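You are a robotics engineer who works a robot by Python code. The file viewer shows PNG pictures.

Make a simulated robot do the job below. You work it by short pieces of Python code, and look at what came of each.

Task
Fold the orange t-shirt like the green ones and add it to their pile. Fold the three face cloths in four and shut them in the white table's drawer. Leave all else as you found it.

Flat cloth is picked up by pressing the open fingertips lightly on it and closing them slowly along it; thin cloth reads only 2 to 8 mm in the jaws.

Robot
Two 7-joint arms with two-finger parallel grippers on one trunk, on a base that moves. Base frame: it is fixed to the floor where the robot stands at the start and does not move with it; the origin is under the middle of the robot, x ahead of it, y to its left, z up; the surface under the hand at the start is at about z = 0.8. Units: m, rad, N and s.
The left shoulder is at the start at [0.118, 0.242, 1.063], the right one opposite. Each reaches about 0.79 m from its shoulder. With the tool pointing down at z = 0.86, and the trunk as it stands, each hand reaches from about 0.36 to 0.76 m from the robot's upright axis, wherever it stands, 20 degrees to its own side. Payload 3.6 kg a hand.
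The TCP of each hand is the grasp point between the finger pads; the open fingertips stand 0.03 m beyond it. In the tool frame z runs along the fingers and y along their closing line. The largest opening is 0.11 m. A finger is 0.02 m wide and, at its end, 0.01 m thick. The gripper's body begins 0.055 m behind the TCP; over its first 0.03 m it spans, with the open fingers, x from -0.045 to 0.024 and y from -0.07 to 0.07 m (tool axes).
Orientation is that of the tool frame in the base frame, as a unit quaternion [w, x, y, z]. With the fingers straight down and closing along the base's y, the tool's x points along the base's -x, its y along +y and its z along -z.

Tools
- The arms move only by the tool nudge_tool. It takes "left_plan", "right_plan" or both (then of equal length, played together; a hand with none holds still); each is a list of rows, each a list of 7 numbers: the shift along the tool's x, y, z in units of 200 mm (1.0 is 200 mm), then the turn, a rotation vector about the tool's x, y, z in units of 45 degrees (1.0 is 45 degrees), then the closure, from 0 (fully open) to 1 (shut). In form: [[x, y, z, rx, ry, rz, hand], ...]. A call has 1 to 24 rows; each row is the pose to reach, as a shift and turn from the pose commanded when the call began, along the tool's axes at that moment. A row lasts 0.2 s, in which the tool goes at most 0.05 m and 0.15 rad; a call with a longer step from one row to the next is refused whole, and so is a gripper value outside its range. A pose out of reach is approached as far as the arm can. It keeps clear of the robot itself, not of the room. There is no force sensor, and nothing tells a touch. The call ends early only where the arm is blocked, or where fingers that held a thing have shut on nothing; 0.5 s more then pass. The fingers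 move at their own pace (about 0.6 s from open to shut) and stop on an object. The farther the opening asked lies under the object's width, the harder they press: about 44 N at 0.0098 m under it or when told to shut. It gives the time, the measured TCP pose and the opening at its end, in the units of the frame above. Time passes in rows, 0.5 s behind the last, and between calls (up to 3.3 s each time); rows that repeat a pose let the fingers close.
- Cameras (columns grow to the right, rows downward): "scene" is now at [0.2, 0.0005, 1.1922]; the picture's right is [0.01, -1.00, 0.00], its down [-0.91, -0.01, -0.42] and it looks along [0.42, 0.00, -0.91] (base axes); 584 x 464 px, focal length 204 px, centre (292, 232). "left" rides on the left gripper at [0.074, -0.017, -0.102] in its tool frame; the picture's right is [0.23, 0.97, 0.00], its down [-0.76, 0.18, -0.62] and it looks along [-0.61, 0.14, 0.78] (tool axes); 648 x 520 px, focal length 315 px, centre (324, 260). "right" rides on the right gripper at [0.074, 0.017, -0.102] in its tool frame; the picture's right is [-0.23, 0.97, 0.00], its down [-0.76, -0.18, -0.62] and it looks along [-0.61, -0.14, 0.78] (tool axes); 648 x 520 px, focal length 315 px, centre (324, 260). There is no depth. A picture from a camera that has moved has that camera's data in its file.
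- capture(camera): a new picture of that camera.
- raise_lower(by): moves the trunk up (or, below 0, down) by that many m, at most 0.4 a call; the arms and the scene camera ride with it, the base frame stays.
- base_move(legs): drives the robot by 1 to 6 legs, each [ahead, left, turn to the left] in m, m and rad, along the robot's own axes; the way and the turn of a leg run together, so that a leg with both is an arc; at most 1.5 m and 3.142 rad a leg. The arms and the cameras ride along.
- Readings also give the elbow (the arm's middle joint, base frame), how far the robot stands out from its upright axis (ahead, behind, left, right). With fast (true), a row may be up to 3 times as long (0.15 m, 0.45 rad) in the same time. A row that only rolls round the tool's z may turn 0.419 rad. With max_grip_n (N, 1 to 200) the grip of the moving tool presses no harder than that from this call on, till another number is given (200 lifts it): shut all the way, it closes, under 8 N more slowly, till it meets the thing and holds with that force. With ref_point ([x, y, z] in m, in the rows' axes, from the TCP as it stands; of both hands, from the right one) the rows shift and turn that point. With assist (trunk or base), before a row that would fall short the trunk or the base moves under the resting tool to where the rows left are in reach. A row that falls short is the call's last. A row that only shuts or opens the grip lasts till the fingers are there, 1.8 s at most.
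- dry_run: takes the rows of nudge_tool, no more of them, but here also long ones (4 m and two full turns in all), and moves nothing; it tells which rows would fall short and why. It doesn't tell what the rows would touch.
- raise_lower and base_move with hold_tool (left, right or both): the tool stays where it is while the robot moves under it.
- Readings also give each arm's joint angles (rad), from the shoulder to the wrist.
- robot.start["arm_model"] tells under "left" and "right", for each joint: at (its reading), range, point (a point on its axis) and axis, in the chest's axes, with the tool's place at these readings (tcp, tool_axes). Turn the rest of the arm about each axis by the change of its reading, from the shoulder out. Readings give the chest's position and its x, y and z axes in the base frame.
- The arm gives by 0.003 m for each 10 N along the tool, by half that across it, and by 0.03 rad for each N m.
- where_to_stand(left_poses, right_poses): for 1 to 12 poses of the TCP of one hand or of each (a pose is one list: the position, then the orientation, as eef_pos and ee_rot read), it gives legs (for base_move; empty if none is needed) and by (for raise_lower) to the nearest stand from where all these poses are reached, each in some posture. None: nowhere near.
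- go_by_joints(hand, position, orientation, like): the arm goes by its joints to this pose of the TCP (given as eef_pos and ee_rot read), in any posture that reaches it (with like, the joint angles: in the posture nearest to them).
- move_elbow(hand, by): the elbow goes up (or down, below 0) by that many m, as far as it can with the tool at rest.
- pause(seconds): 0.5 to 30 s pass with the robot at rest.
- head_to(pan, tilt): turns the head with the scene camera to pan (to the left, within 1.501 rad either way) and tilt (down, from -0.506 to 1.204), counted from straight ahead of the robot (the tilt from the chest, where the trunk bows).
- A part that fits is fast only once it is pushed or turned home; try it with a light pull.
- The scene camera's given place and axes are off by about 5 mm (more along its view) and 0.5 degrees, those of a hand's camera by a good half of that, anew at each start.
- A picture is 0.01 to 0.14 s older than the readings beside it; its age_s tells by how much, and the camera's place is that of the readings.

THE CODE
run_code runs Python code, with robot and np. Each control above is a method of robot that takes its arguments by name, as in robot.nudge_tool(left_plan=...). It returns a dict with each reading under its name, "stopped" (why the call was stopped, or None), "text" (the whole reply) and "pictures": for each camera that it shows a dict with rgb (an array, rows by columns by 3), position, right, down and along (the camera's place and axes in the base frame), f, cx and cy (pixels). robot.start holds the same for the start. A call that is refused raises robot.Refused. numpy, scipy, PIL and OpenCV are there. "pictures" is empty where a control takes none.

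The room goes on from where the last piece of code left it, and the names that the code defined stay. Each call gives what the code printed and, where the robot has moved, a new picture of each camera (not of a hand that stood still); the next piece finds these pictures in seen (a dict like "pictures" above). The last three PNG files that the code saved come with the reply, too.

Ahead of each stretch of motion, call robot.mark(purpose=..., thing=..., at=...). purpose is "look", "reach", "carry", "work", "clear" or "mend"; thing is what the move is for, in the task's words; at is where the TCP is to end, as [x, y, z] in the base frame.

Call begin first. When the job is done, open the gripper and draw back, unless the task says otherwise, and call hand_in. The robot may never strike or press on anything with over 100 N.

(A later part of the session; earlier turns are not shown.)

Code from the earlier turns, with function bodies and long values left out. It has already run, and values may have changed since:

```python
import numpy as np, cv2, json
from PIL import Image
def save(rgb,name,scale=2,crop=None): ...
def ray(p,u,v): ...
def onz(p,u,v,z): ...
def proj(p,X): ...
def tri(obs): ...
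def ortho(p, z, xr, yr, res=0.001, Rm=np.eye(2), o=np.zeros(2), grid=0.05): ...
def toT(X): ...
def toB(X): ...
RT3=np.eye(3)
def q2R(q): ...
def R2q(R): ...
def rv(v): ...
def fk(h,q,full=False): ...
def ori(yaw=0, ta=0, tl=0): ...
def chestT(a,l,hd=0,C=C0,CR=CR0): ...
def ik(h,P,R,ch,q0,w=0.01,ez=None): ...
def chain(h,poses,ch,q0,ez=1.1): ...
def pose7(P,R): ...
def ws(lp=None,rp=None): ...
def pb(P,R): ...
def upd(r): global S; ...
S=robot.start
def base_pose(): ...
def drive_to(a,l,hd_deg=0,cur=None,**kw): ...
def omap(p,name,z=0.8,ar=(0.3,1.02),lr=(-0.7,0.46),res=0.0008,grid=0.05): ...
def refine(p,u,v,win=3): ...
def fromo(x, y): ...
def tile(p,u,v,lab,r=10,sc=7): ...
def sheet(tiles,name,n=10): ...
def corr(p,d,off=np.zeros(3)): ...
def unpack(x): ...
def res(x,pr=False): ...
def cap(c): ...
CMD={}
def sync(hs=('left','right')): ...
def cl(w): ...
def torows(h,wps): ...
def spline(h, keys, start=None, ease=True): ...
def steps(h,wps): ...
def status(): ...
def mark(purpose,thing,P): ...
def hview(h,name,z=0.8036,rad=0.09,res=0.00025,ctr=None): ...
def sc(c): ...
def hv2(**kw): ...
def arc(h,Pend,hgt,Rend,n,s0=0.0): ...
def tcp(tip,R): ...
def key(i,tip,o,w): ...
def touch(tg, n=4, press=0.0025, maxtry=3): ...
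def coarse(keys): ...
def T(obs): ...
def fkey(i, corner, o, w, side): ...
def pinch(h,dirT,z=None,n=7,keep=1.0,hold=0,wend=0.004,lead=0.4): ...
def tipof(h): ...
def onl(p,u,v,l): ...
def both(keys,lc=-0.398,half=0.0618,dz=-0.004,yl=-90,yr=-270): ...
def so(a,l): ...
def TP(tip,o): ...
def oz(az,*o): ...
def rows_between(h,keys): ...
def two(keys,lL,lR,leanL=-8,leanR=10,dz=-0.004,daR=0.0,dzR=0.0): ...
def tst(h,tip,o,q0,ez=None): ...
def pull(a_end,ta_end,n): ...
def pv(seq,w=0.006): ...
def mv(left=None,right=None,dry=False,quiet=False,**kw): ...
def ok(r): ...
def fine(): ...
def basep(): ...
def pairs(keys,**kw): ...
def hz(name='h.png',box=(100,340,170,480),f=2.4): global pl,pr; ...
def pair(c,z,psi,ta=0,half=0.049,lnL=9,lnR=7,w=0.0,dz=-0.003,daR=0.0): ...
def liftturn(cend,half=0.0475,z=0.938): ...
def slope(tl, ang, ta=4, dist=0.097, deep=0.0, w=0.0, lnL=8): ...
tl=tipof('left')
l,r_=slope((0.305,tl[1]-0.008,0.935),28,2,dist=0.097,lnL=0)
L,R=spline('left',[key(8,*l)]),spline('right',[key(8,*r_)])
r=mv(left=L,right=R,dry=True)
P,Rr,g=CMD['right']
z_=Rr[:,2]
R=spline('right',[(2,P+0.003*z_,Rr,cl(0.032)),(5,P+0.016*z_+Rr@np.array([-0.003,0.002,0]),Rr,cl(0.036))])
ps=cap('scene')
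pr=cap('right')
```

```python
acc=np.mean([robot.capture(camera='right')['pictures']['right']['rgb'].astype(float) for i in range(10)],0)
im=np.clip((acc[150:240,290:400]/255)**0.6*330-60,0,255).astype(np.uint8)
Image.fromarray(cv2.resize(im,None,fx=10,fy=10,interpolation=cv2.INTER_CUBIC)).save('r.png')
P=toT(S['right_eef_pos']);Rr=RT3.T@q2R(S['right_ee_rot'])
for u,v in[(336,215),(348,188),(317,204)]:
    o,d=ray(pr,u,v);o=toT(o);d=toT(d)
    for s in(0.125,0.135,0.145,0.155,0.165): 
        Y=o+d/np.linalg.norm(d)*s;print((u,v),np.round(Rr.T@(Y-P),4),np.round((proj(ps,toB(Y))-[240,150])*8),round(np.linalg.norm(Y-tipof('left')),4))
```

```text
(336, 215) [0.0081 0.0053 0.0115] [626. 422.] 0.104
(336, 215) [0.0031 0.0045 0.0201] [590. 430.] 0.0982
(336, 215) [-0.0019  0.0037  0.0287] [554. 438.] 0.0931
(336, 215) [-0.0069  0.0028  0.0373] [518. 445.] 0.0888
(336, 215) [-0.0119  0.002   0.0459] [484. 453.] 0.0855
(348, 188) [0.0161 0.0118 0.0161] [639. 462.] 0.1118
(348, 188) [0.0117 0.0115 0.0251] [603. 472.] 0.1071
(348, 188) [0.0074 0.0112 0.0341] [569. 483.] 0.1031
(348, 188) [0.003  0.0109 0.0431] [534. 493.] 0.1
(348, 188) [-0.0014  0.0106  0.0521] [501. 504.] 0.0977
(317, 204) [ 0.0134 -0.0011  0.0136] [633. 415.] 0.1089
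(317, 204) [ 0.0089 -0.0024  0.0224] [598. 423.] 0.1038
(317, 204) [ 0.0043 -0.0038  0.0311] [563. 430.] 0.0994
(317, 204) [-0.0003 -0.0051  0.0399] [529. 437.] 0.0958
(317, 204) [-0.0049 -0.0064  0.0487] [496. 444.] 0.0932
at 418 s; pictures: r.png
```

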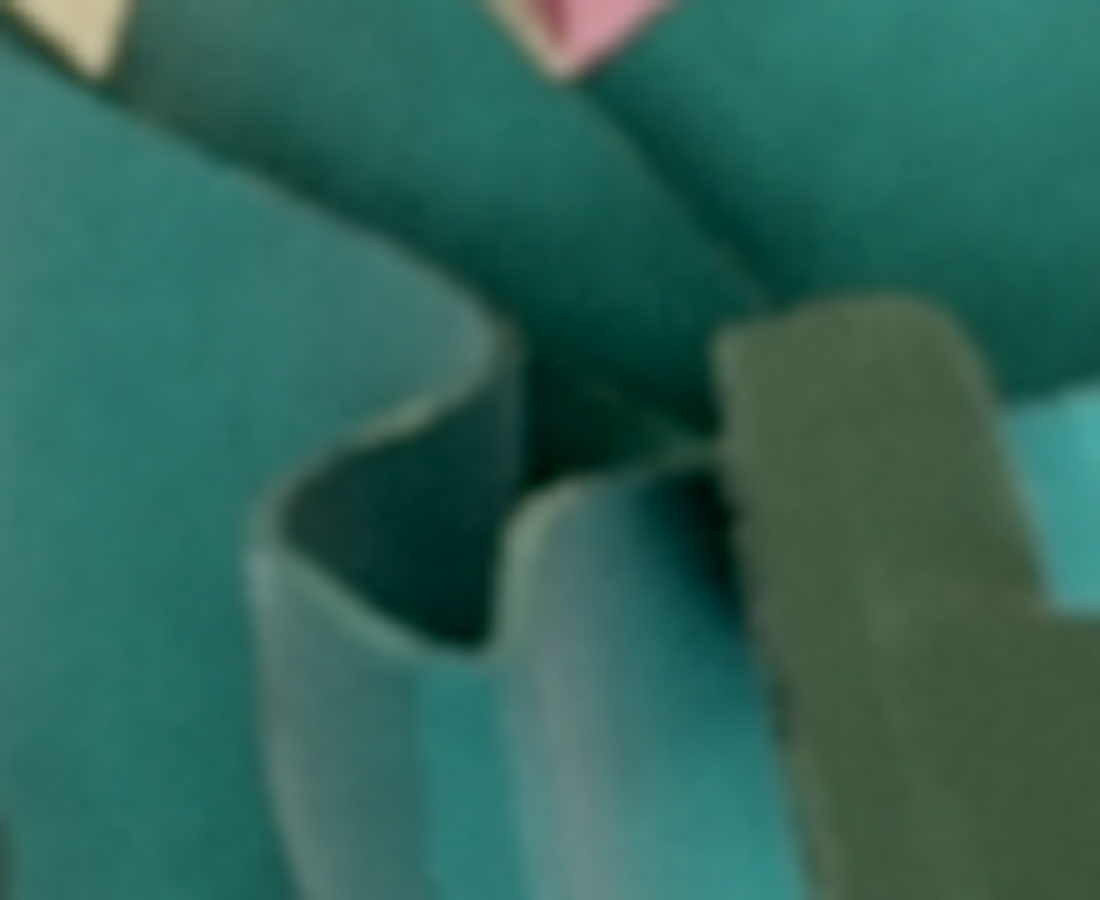

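```python
P,Rr,g=CMD['right']
R=spline('right',[(2,P+Rr@np.array([0,0.010,0.0]),Rr,cl(0.07)),(5,P+Rr@np.array([-0.002,0.014,0.02]),Rr,cl(0.07))])
mv(right=R)
def avg(cam,n=6):
    p=cap(cam);p=dict(p);p['rgb']=np.mean([p['rgb'].astype(float)]+[robot.capture(camera=cam)['pictures'][cam]['rgb'].astype(float) for i in range(n-1)],0).astype(np.uint8);return p
def bright(rgb,g=0.65): return np.clip((rgb/255.)**g*320-55,0,255).astype(np.uint8)
ps=cap('scene');save(ps['rgb'],'s.png',8,(240,150,360,260));pr=avg('right');save(bright(pr['rgb']),'r2.png',5,(200,90,460,290))
```

```text
left P [0.3032 0.184  0.9657] dev mm [-0.8  0.1  0.7] rot dev [-0.1 -0.2  0.1] w 0.003 q [2.014, 0.29, -1.482, 1.655, 2.405, -2.073, 0.511] elb [0.21 0.46 1.12]
right P [0.2941 0.1058 0.8844] dev mm [-0.6 -0.1  0.4] rot dev [ 0.2 -0.2  0.3] w 0.0703 q [1.77, 0.717, -1.555, 1.948, -1.733, 1.122, 2.412] elb [ 0.16 -0.27  1.04]
t 419.4 stopped None chest [-0.1074  0.1566  1.0683]
at 420 s; pictures: scene, right, s.png, r2.png
```

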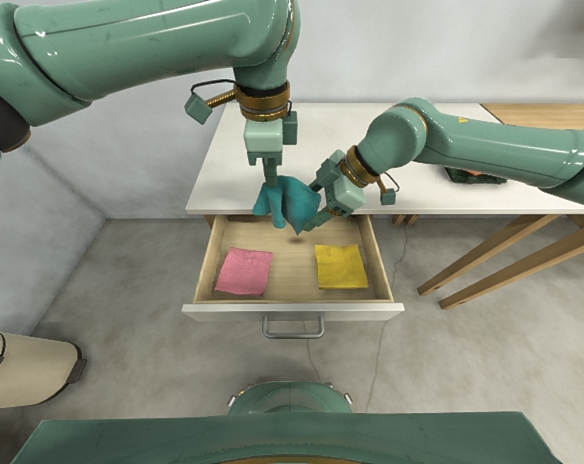

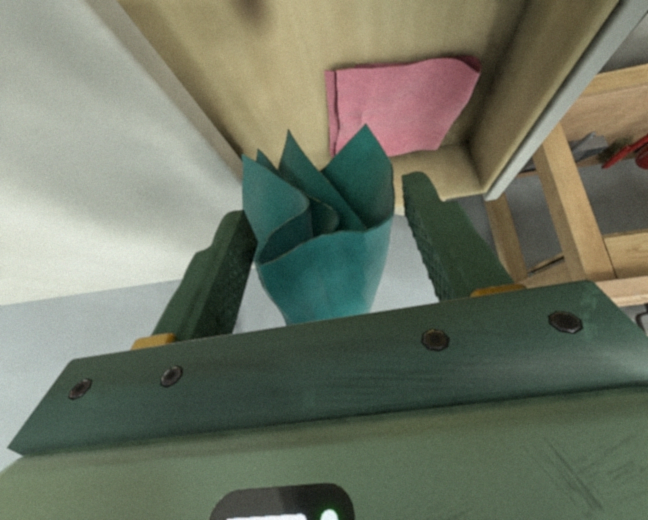

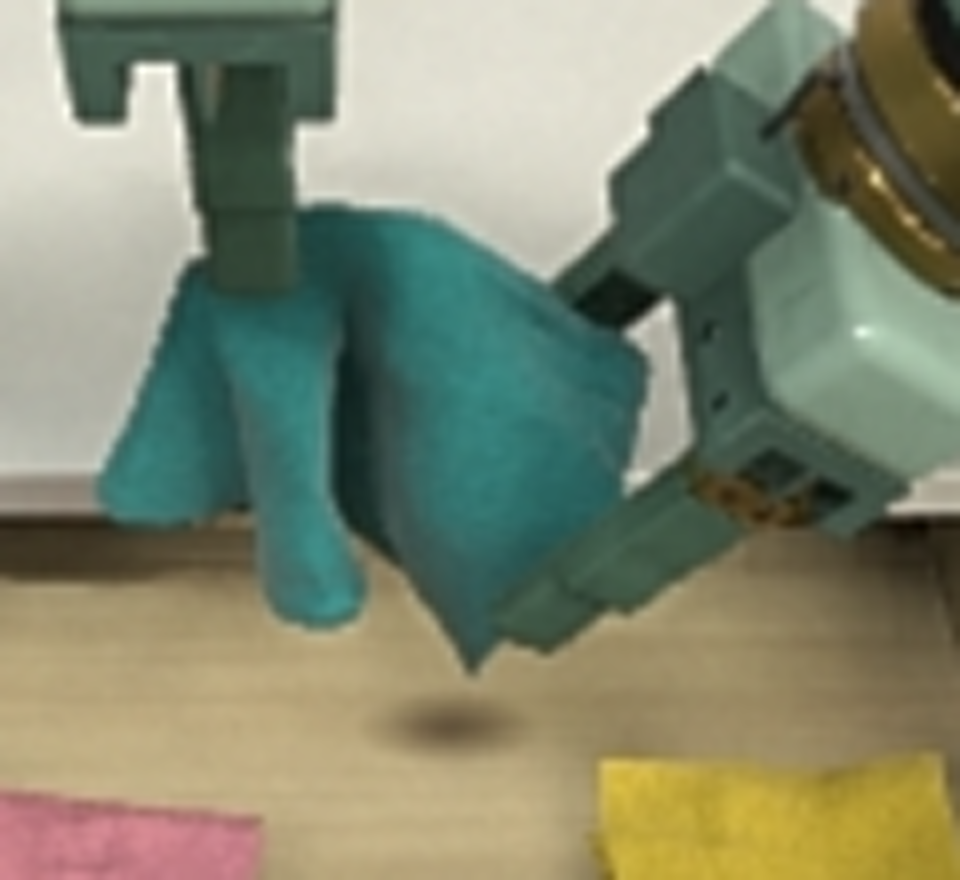

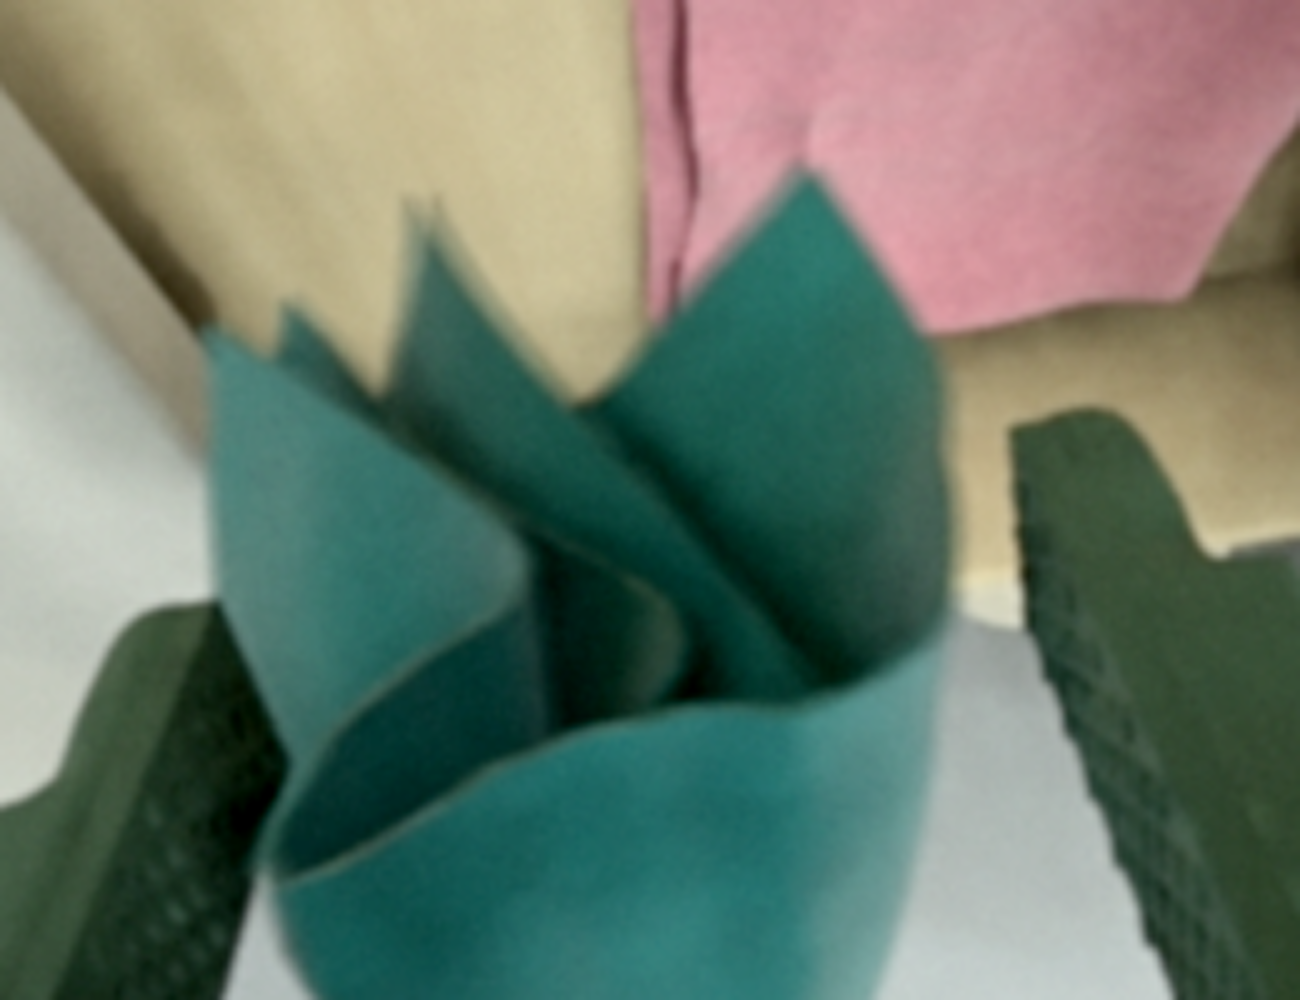

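```python
P,Rr,g=CMD['right']
R=spline('right',[(3,P+Rr@np.array([0,-0.004,0.002]),Rr,cl(0.04)),(7,P+Rr@np.array([-0.001,-0.008,0.002]),Rr,cl(0.014))])
mv(right=R)
ps=cap('scene');save(ps['rgb'],'s.png',8,(240,150,360,260));pr=avg('right');save(bright(pr['rgb']),'r2.png',5,(200,90,460,290))
```

```text
left P [0.3032 0.1841 0.9656] dev mm [-0.7  0.2  0.6] rot dev [-0.1 -0.2  0.1] w 0.003 q [2.014, 0.29, -1.482, 1.655, 2.405, -2.073, 0.511] elb [0.21 0.46 1.12]
right P [0.3021 0.1082 0.8837] dev mm [-0.6  0.4  0.4] rot dev [-0.2  0.1  0.2] w 0.0132 q [1.772, 0.695, -1.555, 1.908, -1.723, 1.136, 2.389] elb [ 0.17 -0.26  1.04]
t 422.4 stopped None chest [-0.1073  0.1566  1.0683]
at 423 s; pictures: scene, right, s.png, r2.png
```

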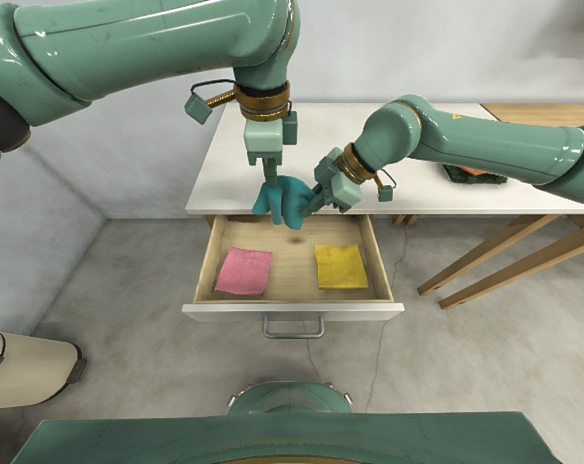

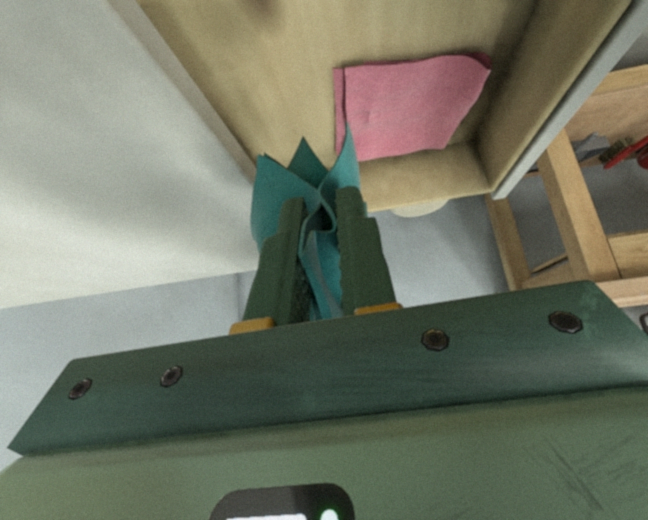

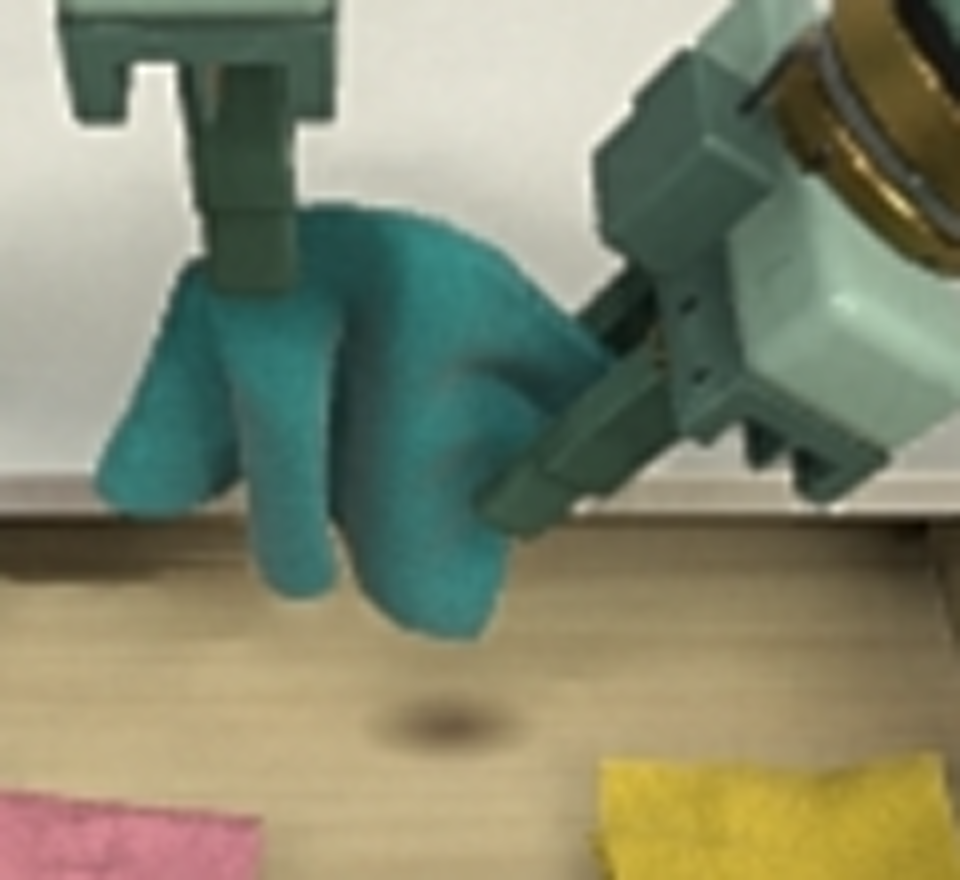

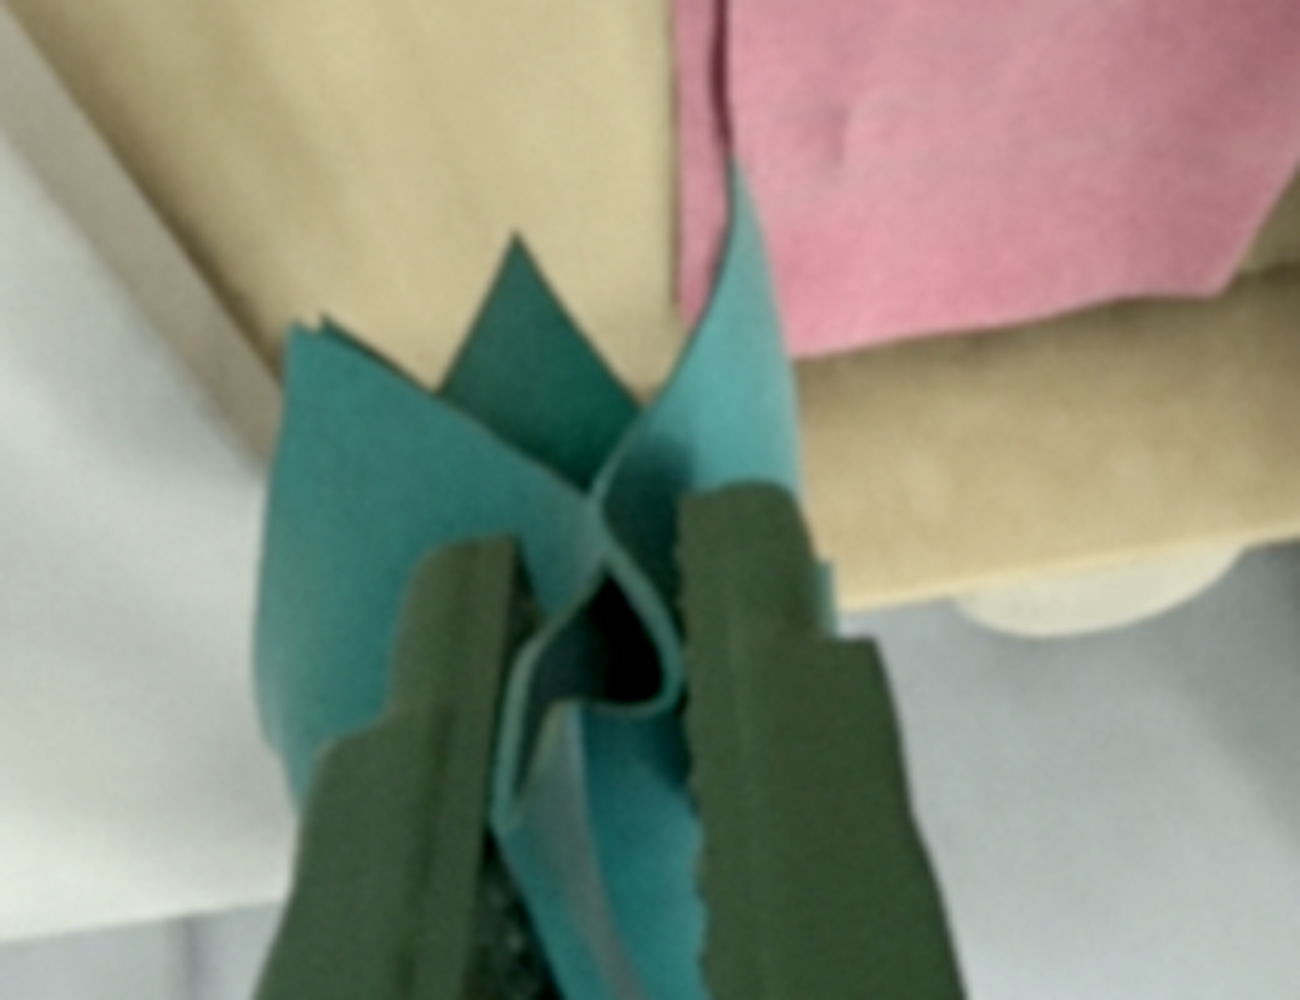

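```python
mark('mend','teal face cloth',(0.32,0.04,0.92))
P,Rr,g=CMD['right'];tl=tipof('left')
def oRside(lean,az=0,ta=0): return rv([0,0,np.radians(az)])@rv([0,-np.radians(ta),0])@ori(-270,0,lean)
R=spline('right',[(2,P+Rr@np.array([0,0.004,-0.004]),Rr,cl(0.06)),(5,P+Rr@np.array([0.005,0.006,-0.05]),Rr,cl(0.06)),key(14,(0.325,0.085,0.935),oRside(68),0.04)])
L=spline('left',[key(3,tl,CMD['left'][1],0),key(14,(0.345,tl[1]+0.01,1.065),(-90,14,-4),0)])
r=mv(left=L,right=R,dry=True)
if ok(r):
    mv(left=L,right=R)
```

```text
left 14 max step [0.017 0.02 ]
right 14 max step [0.02  0.062]
every row is in reach
left P [0.3372 0.1961 1.0947] dev mm [-0.6  0.1  0.7] rot dev [-0.  0.  0.] w 0.0026 q [2.225, 0.302, -1.375, 1.515, 2.47, -2.173, 0.443] elb [0.19 0.46 1.18]
right P [0.3242 0.057  0.9469] dev mm [-0.8 -0.2  0.7] rot dev [-0.3  0.   0.1] w 0.0399 q [1.485, 0.915, -1.227, 1.812, -1.1, 1.005, 1.822] elb [ 0.11 -0.32  1.  ]
t 425.9 stopped None chest [-0.1075  0.1568  1.068 ]
at 426 s; pictures: scene, right, left
```

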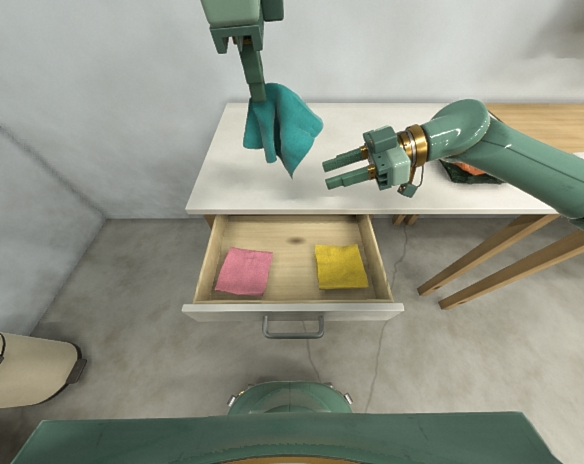

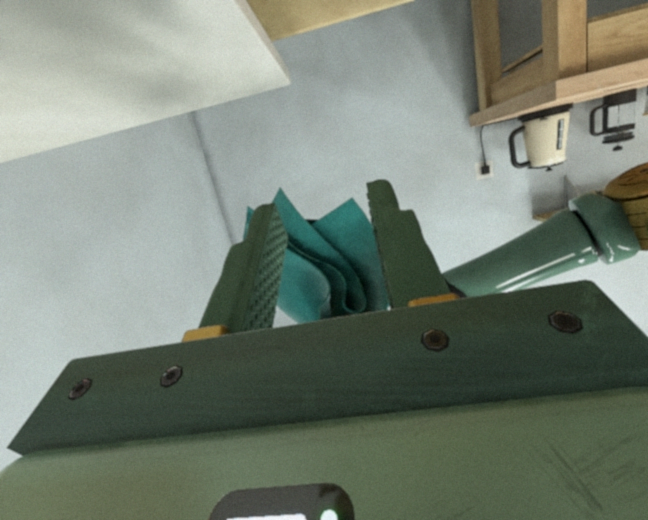

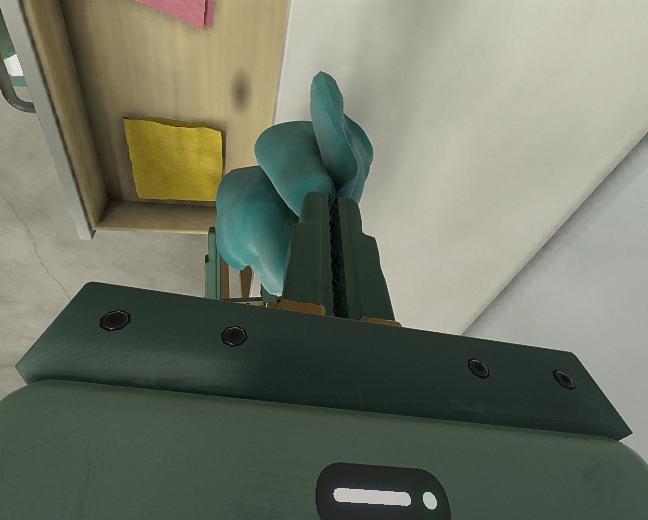

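```python
ps=cap('scene');save(ps['rgb'],'s.png',6,(220,70,380,230));pr=avg('right');save(bright(pr['rgb']),'r2.png',2)
```

```text
at 427 s; pictures: s.png, r2.png
```

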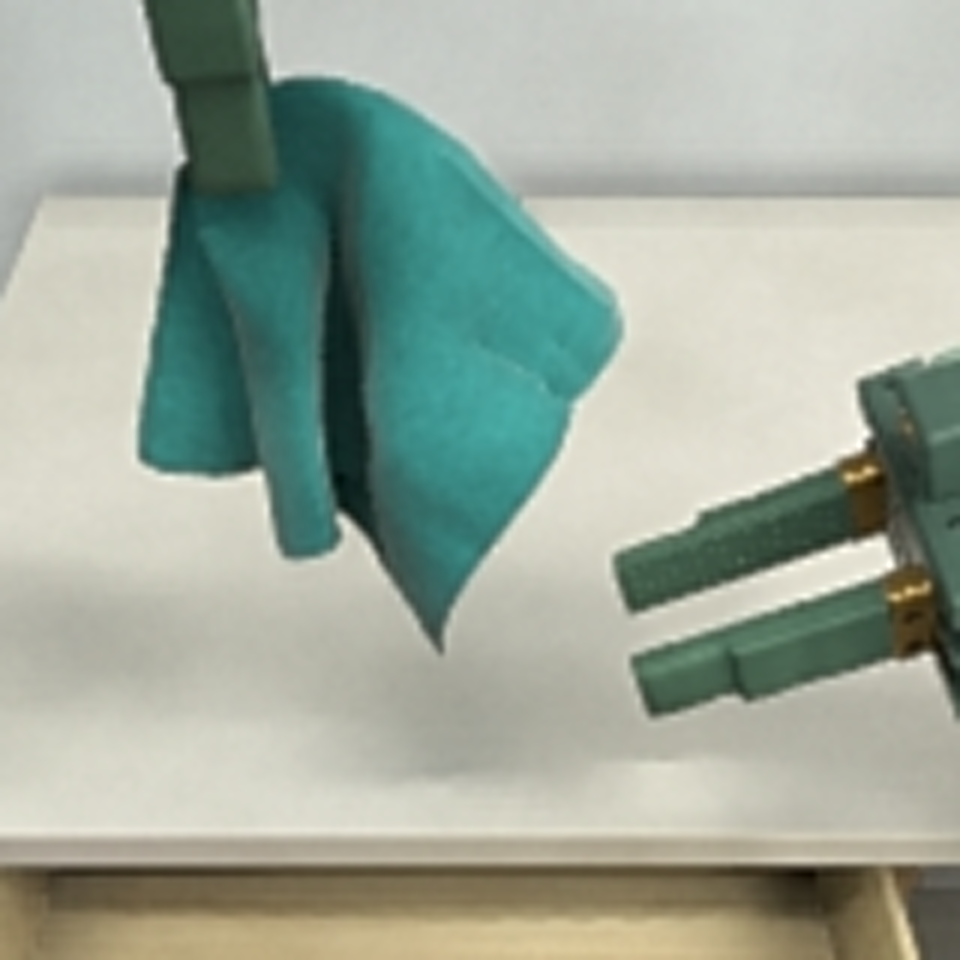

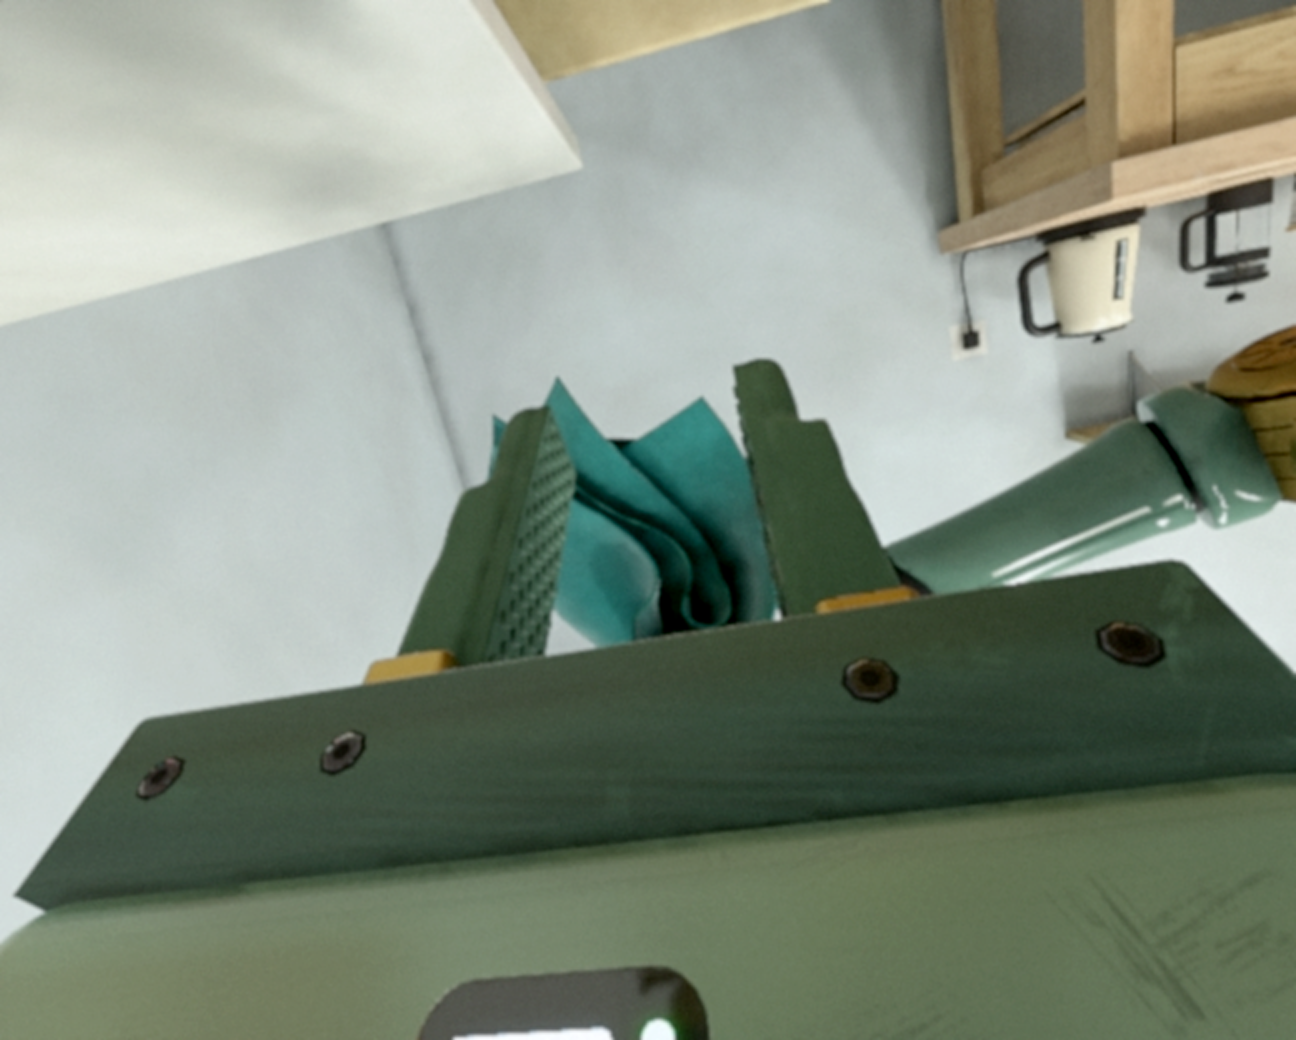

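```python
C,e=T([(pr,351.5,199),(ps,293.7,179)]);print(C,e)
print('inner near',T([(pr,279,188.5),(ps,286,168)]))
def along_edge(uv,others):
    o,d=ray(pr,*uv);o=toT(o);d=toT(d);d/=np.linalg.norm(d)
    for s in others:
        Y=o+d*s;print(uv,np.round(Y,3),np.round((proj(ps,toB(Y))-[220,70])*6),round(np.linalg.norm(Y-C),3))
s0=np.linalg.norm(C-toT(pr['position']));print(s0)
along_edge((372,230),s0+np.array([-0.02,-0.01,0,0.01,0.02]))
along_edge((315,222),s0+np.array([0,0.01,0.02,0.03,0.04]))
```

```text
[0.3144 0.1444 0.9376] [array([-0.4,  0.8]), array([-0. ,  0.3])]
inner near (array([0.3634, 0.1601, 0.9233]), [array([-1.4,  3.2]), array([-0.2,  1.2])])
0.20469559300755583
(372, 230) [0.305 0.122 0.955] [518. 631.] 0.03
(372, 230) [0.305 0.131 0.957] [486. 626.] 0.025
(372, 230) [0.305 0.141 0.959] [454. 622.] 0.023
(372, 230) [0.305 0.151 0.961] [421. 617.] 0.026
(372, 230) [0.304 0.161 0.963] [388. 612.] 0.032
(315, 222) [0.34  0.141 0.946] [451. 582.] 0.027
(315, 222) [0.341 0.151 0.948] [421. 576.] 0.029
(315, 222) [0.343 0.161 0.949] [391. 570.] 0.035
(315, 222) [0.344 0.171 0.951] [360. 563.] 0.042
(315, 222) [0.346 0.18  0.952] [330. 557.] 0.05
at 427 s; pictures: none, as the robot has not moved
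```

```python
mark('reach','teal face cloth',(0.303,0.137,0.957))
pr_old=pr
o=oRside(78,-55);d=o[:,2];print(d)
tg=np.array([0.327,0.152,0.950])
R=spline('right',[key(5,(0.292,0.10,0.95),oRside(74,-32),0.028),key(9,tg-0.032*d,o,0.024),key(12,tg-0.012*d,o,0.024)])
r=mv(right=R,dry=True)
if ok(r):
    mv(right=R)
    ps=cap('scene');save(ps['rgb'],'s.png',7,(230,110,370,240));pr=avg('right');save(bright(pr['rgb']),'r2.png',4,(170,80,490,330))
```

```text
[ 0.8013  0.561  -0.2079]
right 12 max step [0.014 0.114]
right hand would fall short: row 8, 9, 10, 11, 12 (row 8: joint 4, 5, 7 at its end (1 is at the shoulder); short by 0.015 m and 0.122 rad; another posture of the arm reaches the last pose; with assist the robot looks for a place from which the rows are in reach)
at 427 s; pictures: scene
```

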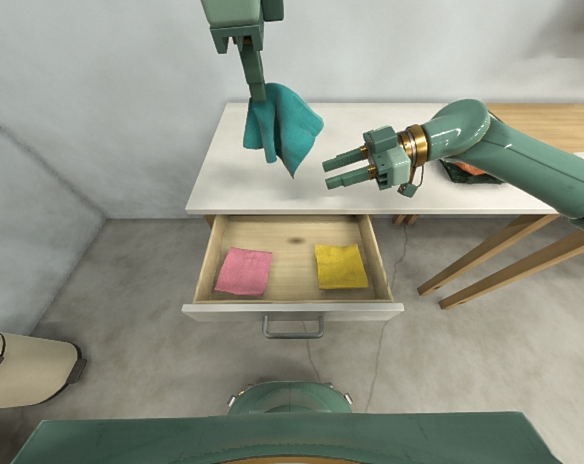

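```python
tl=tipof('left');Rl=CMD['left'][1];Rz=rv([0,0,np.radians(30)])
tl2=np.array([0.37,0.205,tl[2]]);C2=tl2+Rz@(C-tl);print(C2)
o=oRside(78,-25);d=o[:,2]
tg=tl2+Rz@(np.array([0.327,0.152,0.950])-tl)
L=spline('left',[key(9,tl2,Rz@Rl,0)])
R=spline('right',[key(9,tg-0.042*d,o,0.026)])
r=mv(left=L,right=R+spline('right',[key(3,tg,o,0.026)],start=R[-1]),dry=True)
if ok(r):
    mv(left=L,right=R)
```

```text
[0.3682 0.1468 0.9376]
left 12 max step [0.004 0.058]
right 12 max step [0.018 0.052]
every row is in reach
left P [0.3624 0.2035 1.0944] dev mm [-0.2  0.3  0.4] rot dev [0.2 0.  0.1] w 0.0026 q [2.347, 0.229, -1.583, 1.365, 2.513, -2.136, 0.827] elb [0.18 0.44 1.21]
right P [0.3454 0.0955 0.9656] dev mm [-0.2 -0.4  0.6] rot dev [ 0.1 -0.2  0.1] w 0.0251 q [1.623, 0.937, -1.494, 2.058, -1.689, 0.204, 2.988] elb [ 0.11 -0.32  1.02]
t 429.4 stopped None chest [-0.1072  0.1567  1.068 ]
at 429 s; pictures: scene, right, left
```

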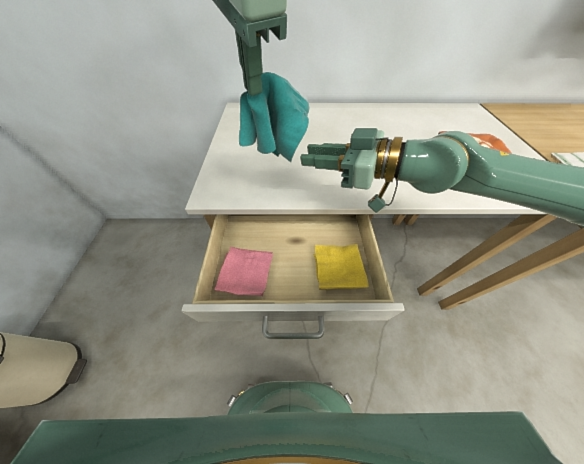

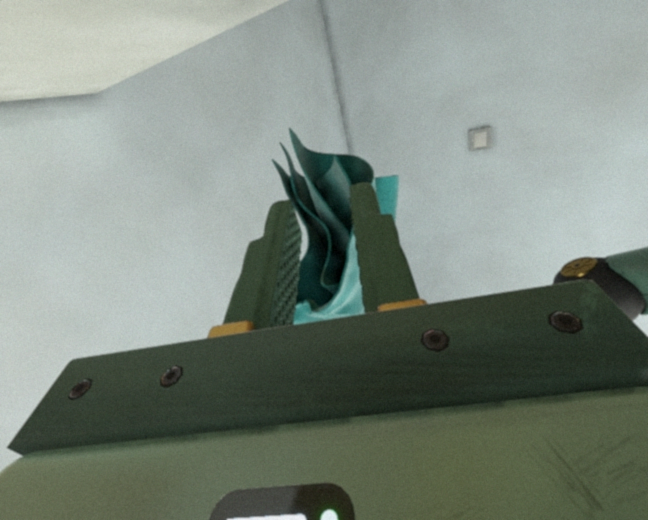

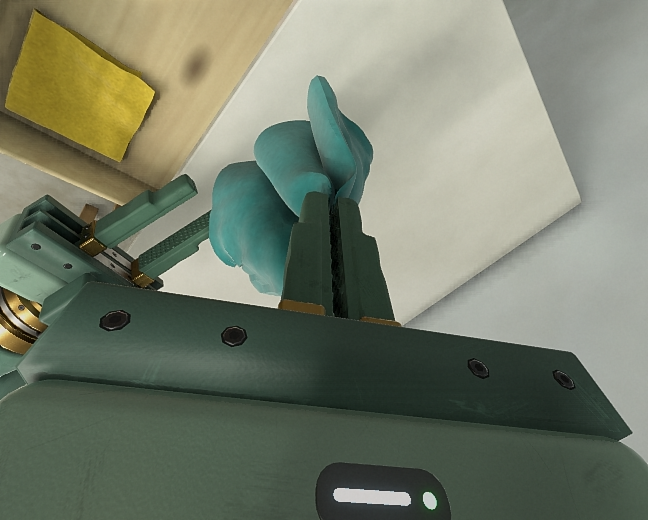

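```python
ps=cap('scene');save(ps['rgb'],'s.png',7,(230,90,370,220));pr=avg('right');save(bright(pr['rgb']),'r2.png',4,(170,80,490,330))
```

```text
at 430 s; pictures: s.png, r2.png
```

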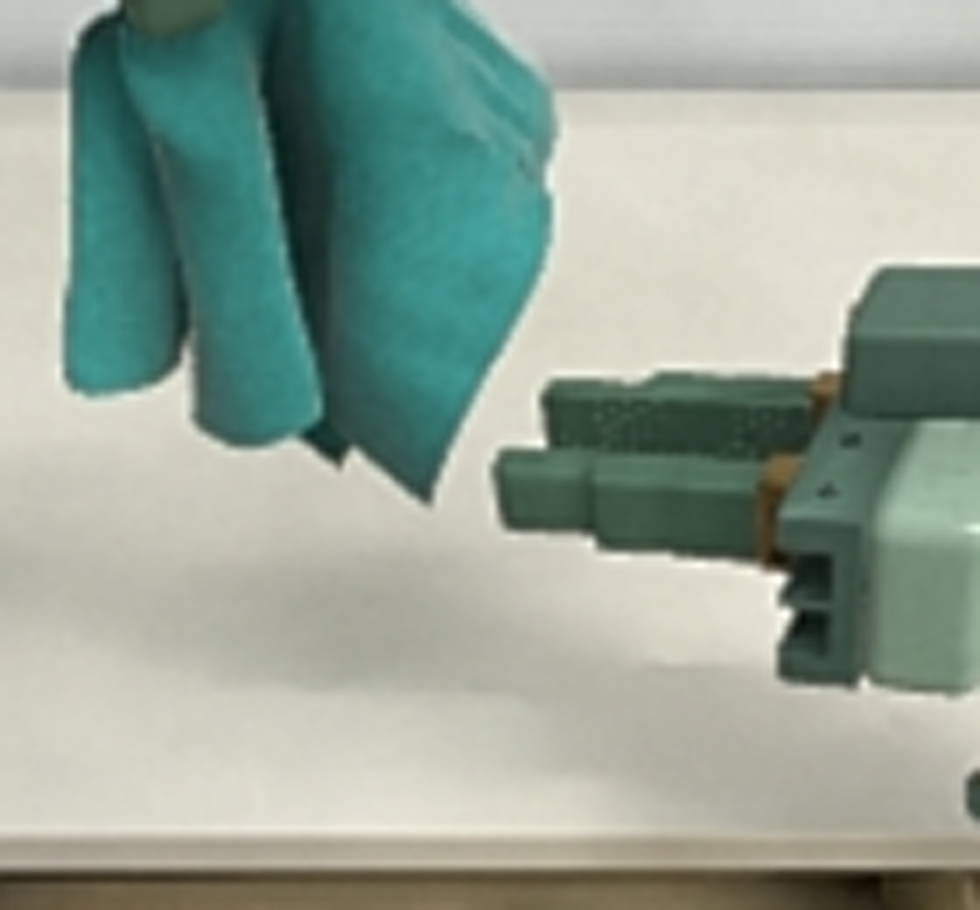

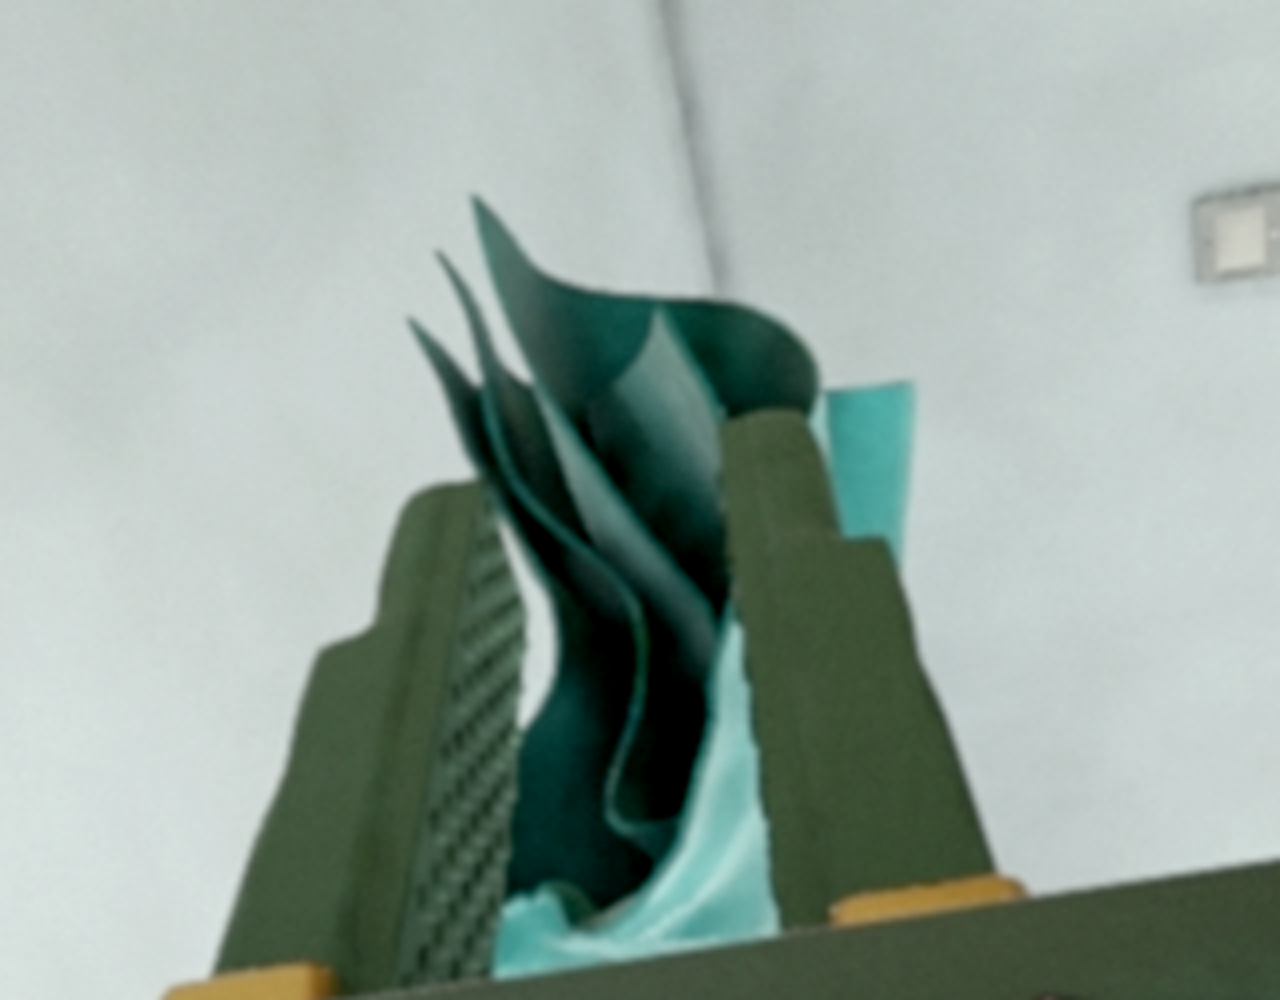

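```python
status()
print(tg,d)
```

```text
left P [0.3624 0.2035 1.0944] dev mm [-0.2  0.3  0.4] rot dev [0.2 0.  0.1] w 0.0026 q [2.347, 0.229, -1.583, 1.365, 2.513, -2.136, 0.827] elb [0.18 0.44 1.21]
right P [0.3454 0.0955 0.9656] dev mm [-0.2 -0.4  0.6] rot dev [ 0.1 -0.2  0.1] w 0.0251 q [1.623, 0.937, -1.494, 2.058, -1.689, 0.204, 2.988] elb [ 0.11 -0.32  1.02]
t 429.4 stopped None chest [-0.1072  0.1567  1.068 ]
[0.3754 0.1597 0.95  ] [ 0.4134  0.8865 -0.2079]
at 430 s; pictures: none, as the robot has not moved
```

```python
ps=avg('scene');pr=avg('right');pl=avg('left')
save(ps['rgb'],'s.png',2)
save(pr['rgb'],'r.png',2)
save(pl['rgb'],'l.png',1.5)
print(C2)
```

```text
[0.3682 0.1468 0.9376]
at 430 s; pictures: s.png, r.png, l.png
```

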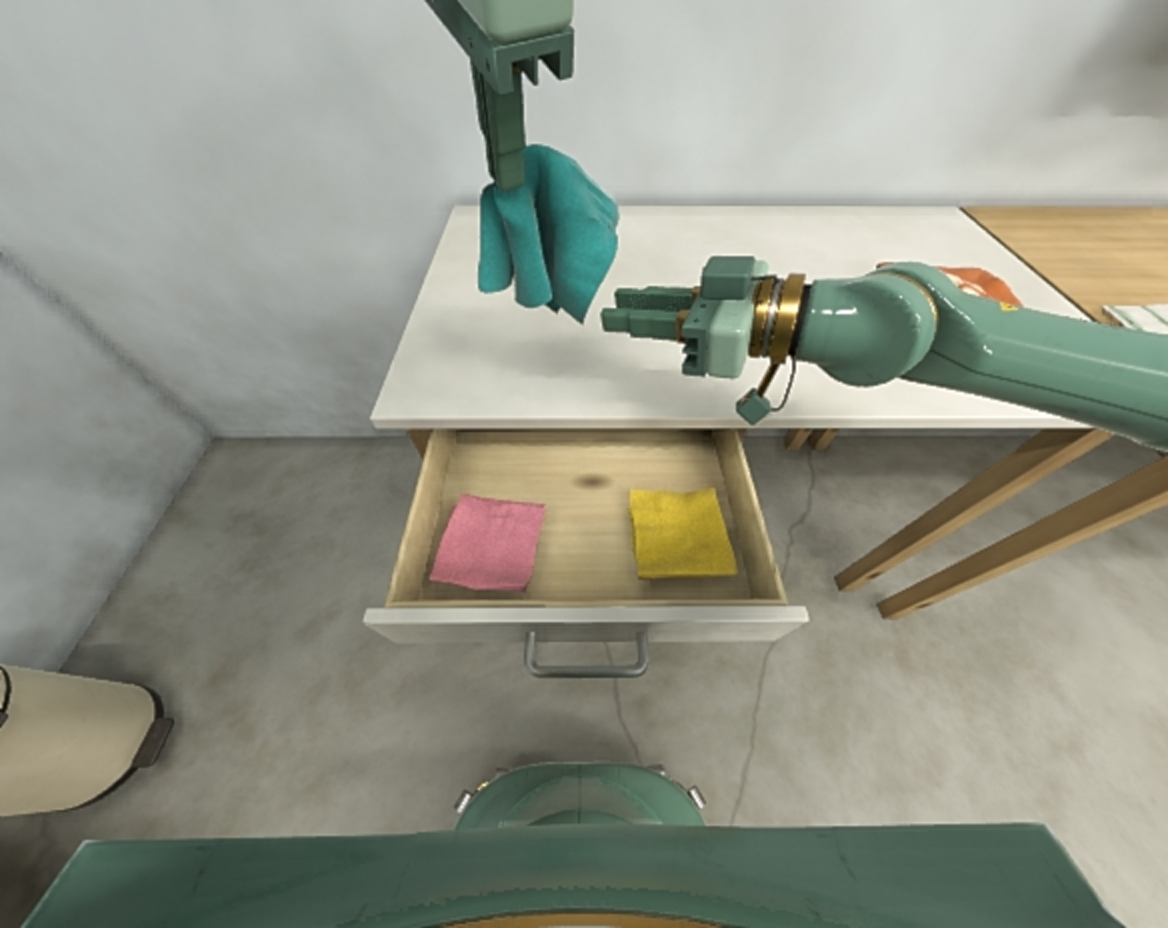

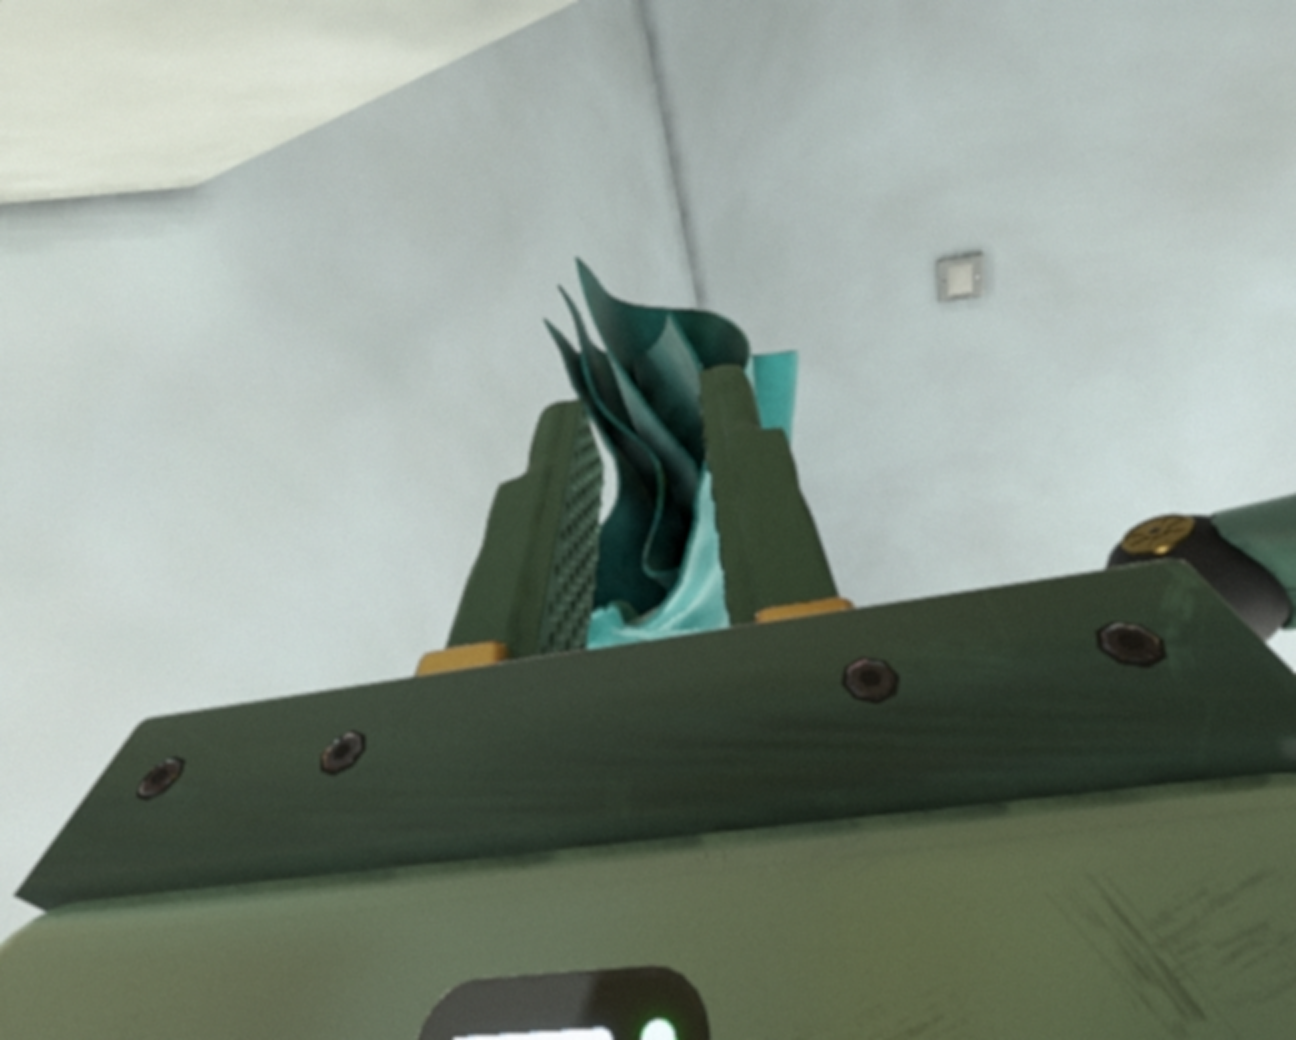

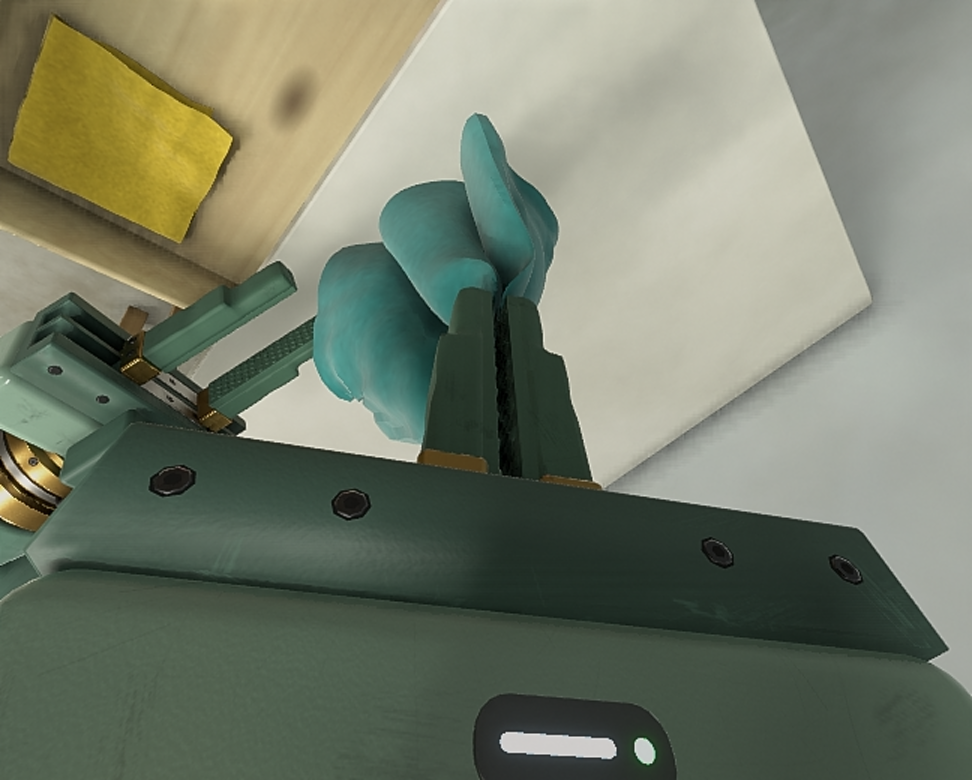

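```python
save(pr['rgb'],'r.png',5,(250,110,420,330))
save(ps['rgb'],'s.png',7,(230,60,360,190))
X,e=T([(pr,334,157),(ps,291.7,161.5)])
P,R,g=CMD['right']
print(X,e,'tool',R.T@(X-tipof('right')))
print('tool axes',R)
print('tg in tool',R.T@(tg-tipof('right')))
for nm,uv in [('f1',(289,129)),('f2',(280,143)),('f3',(272,159))]:
    o_,d_=ray(pr,*uv);print(nm,toT(o_),RT3.T@d_)
```

```text
[0.3634 0.1484 0.9405] [array([-1.3,  2.5]), array([-0.3,  0.7])] tool [0.0125 0.0061 0.029 ]
tool axes [[-0.0879 -0.9063  0.4134]
 [-0.1884  0.4226  0.8865]
 [-0.9781 -0.     -0.2079]]
tg in tool [-0.    -0.     0.042]
f1 [0.2857 0.0032 0.9153] [0.5622 0.826  0.0401]
f2 [0.2857 0.0032 0.9153] [0.5907 0.8038 0.0708]
f3 [0.2857 0.0032 0.9153] [0.6171 0.7795 0.1081]
at 430 s; pictures: r.png, s.png
```

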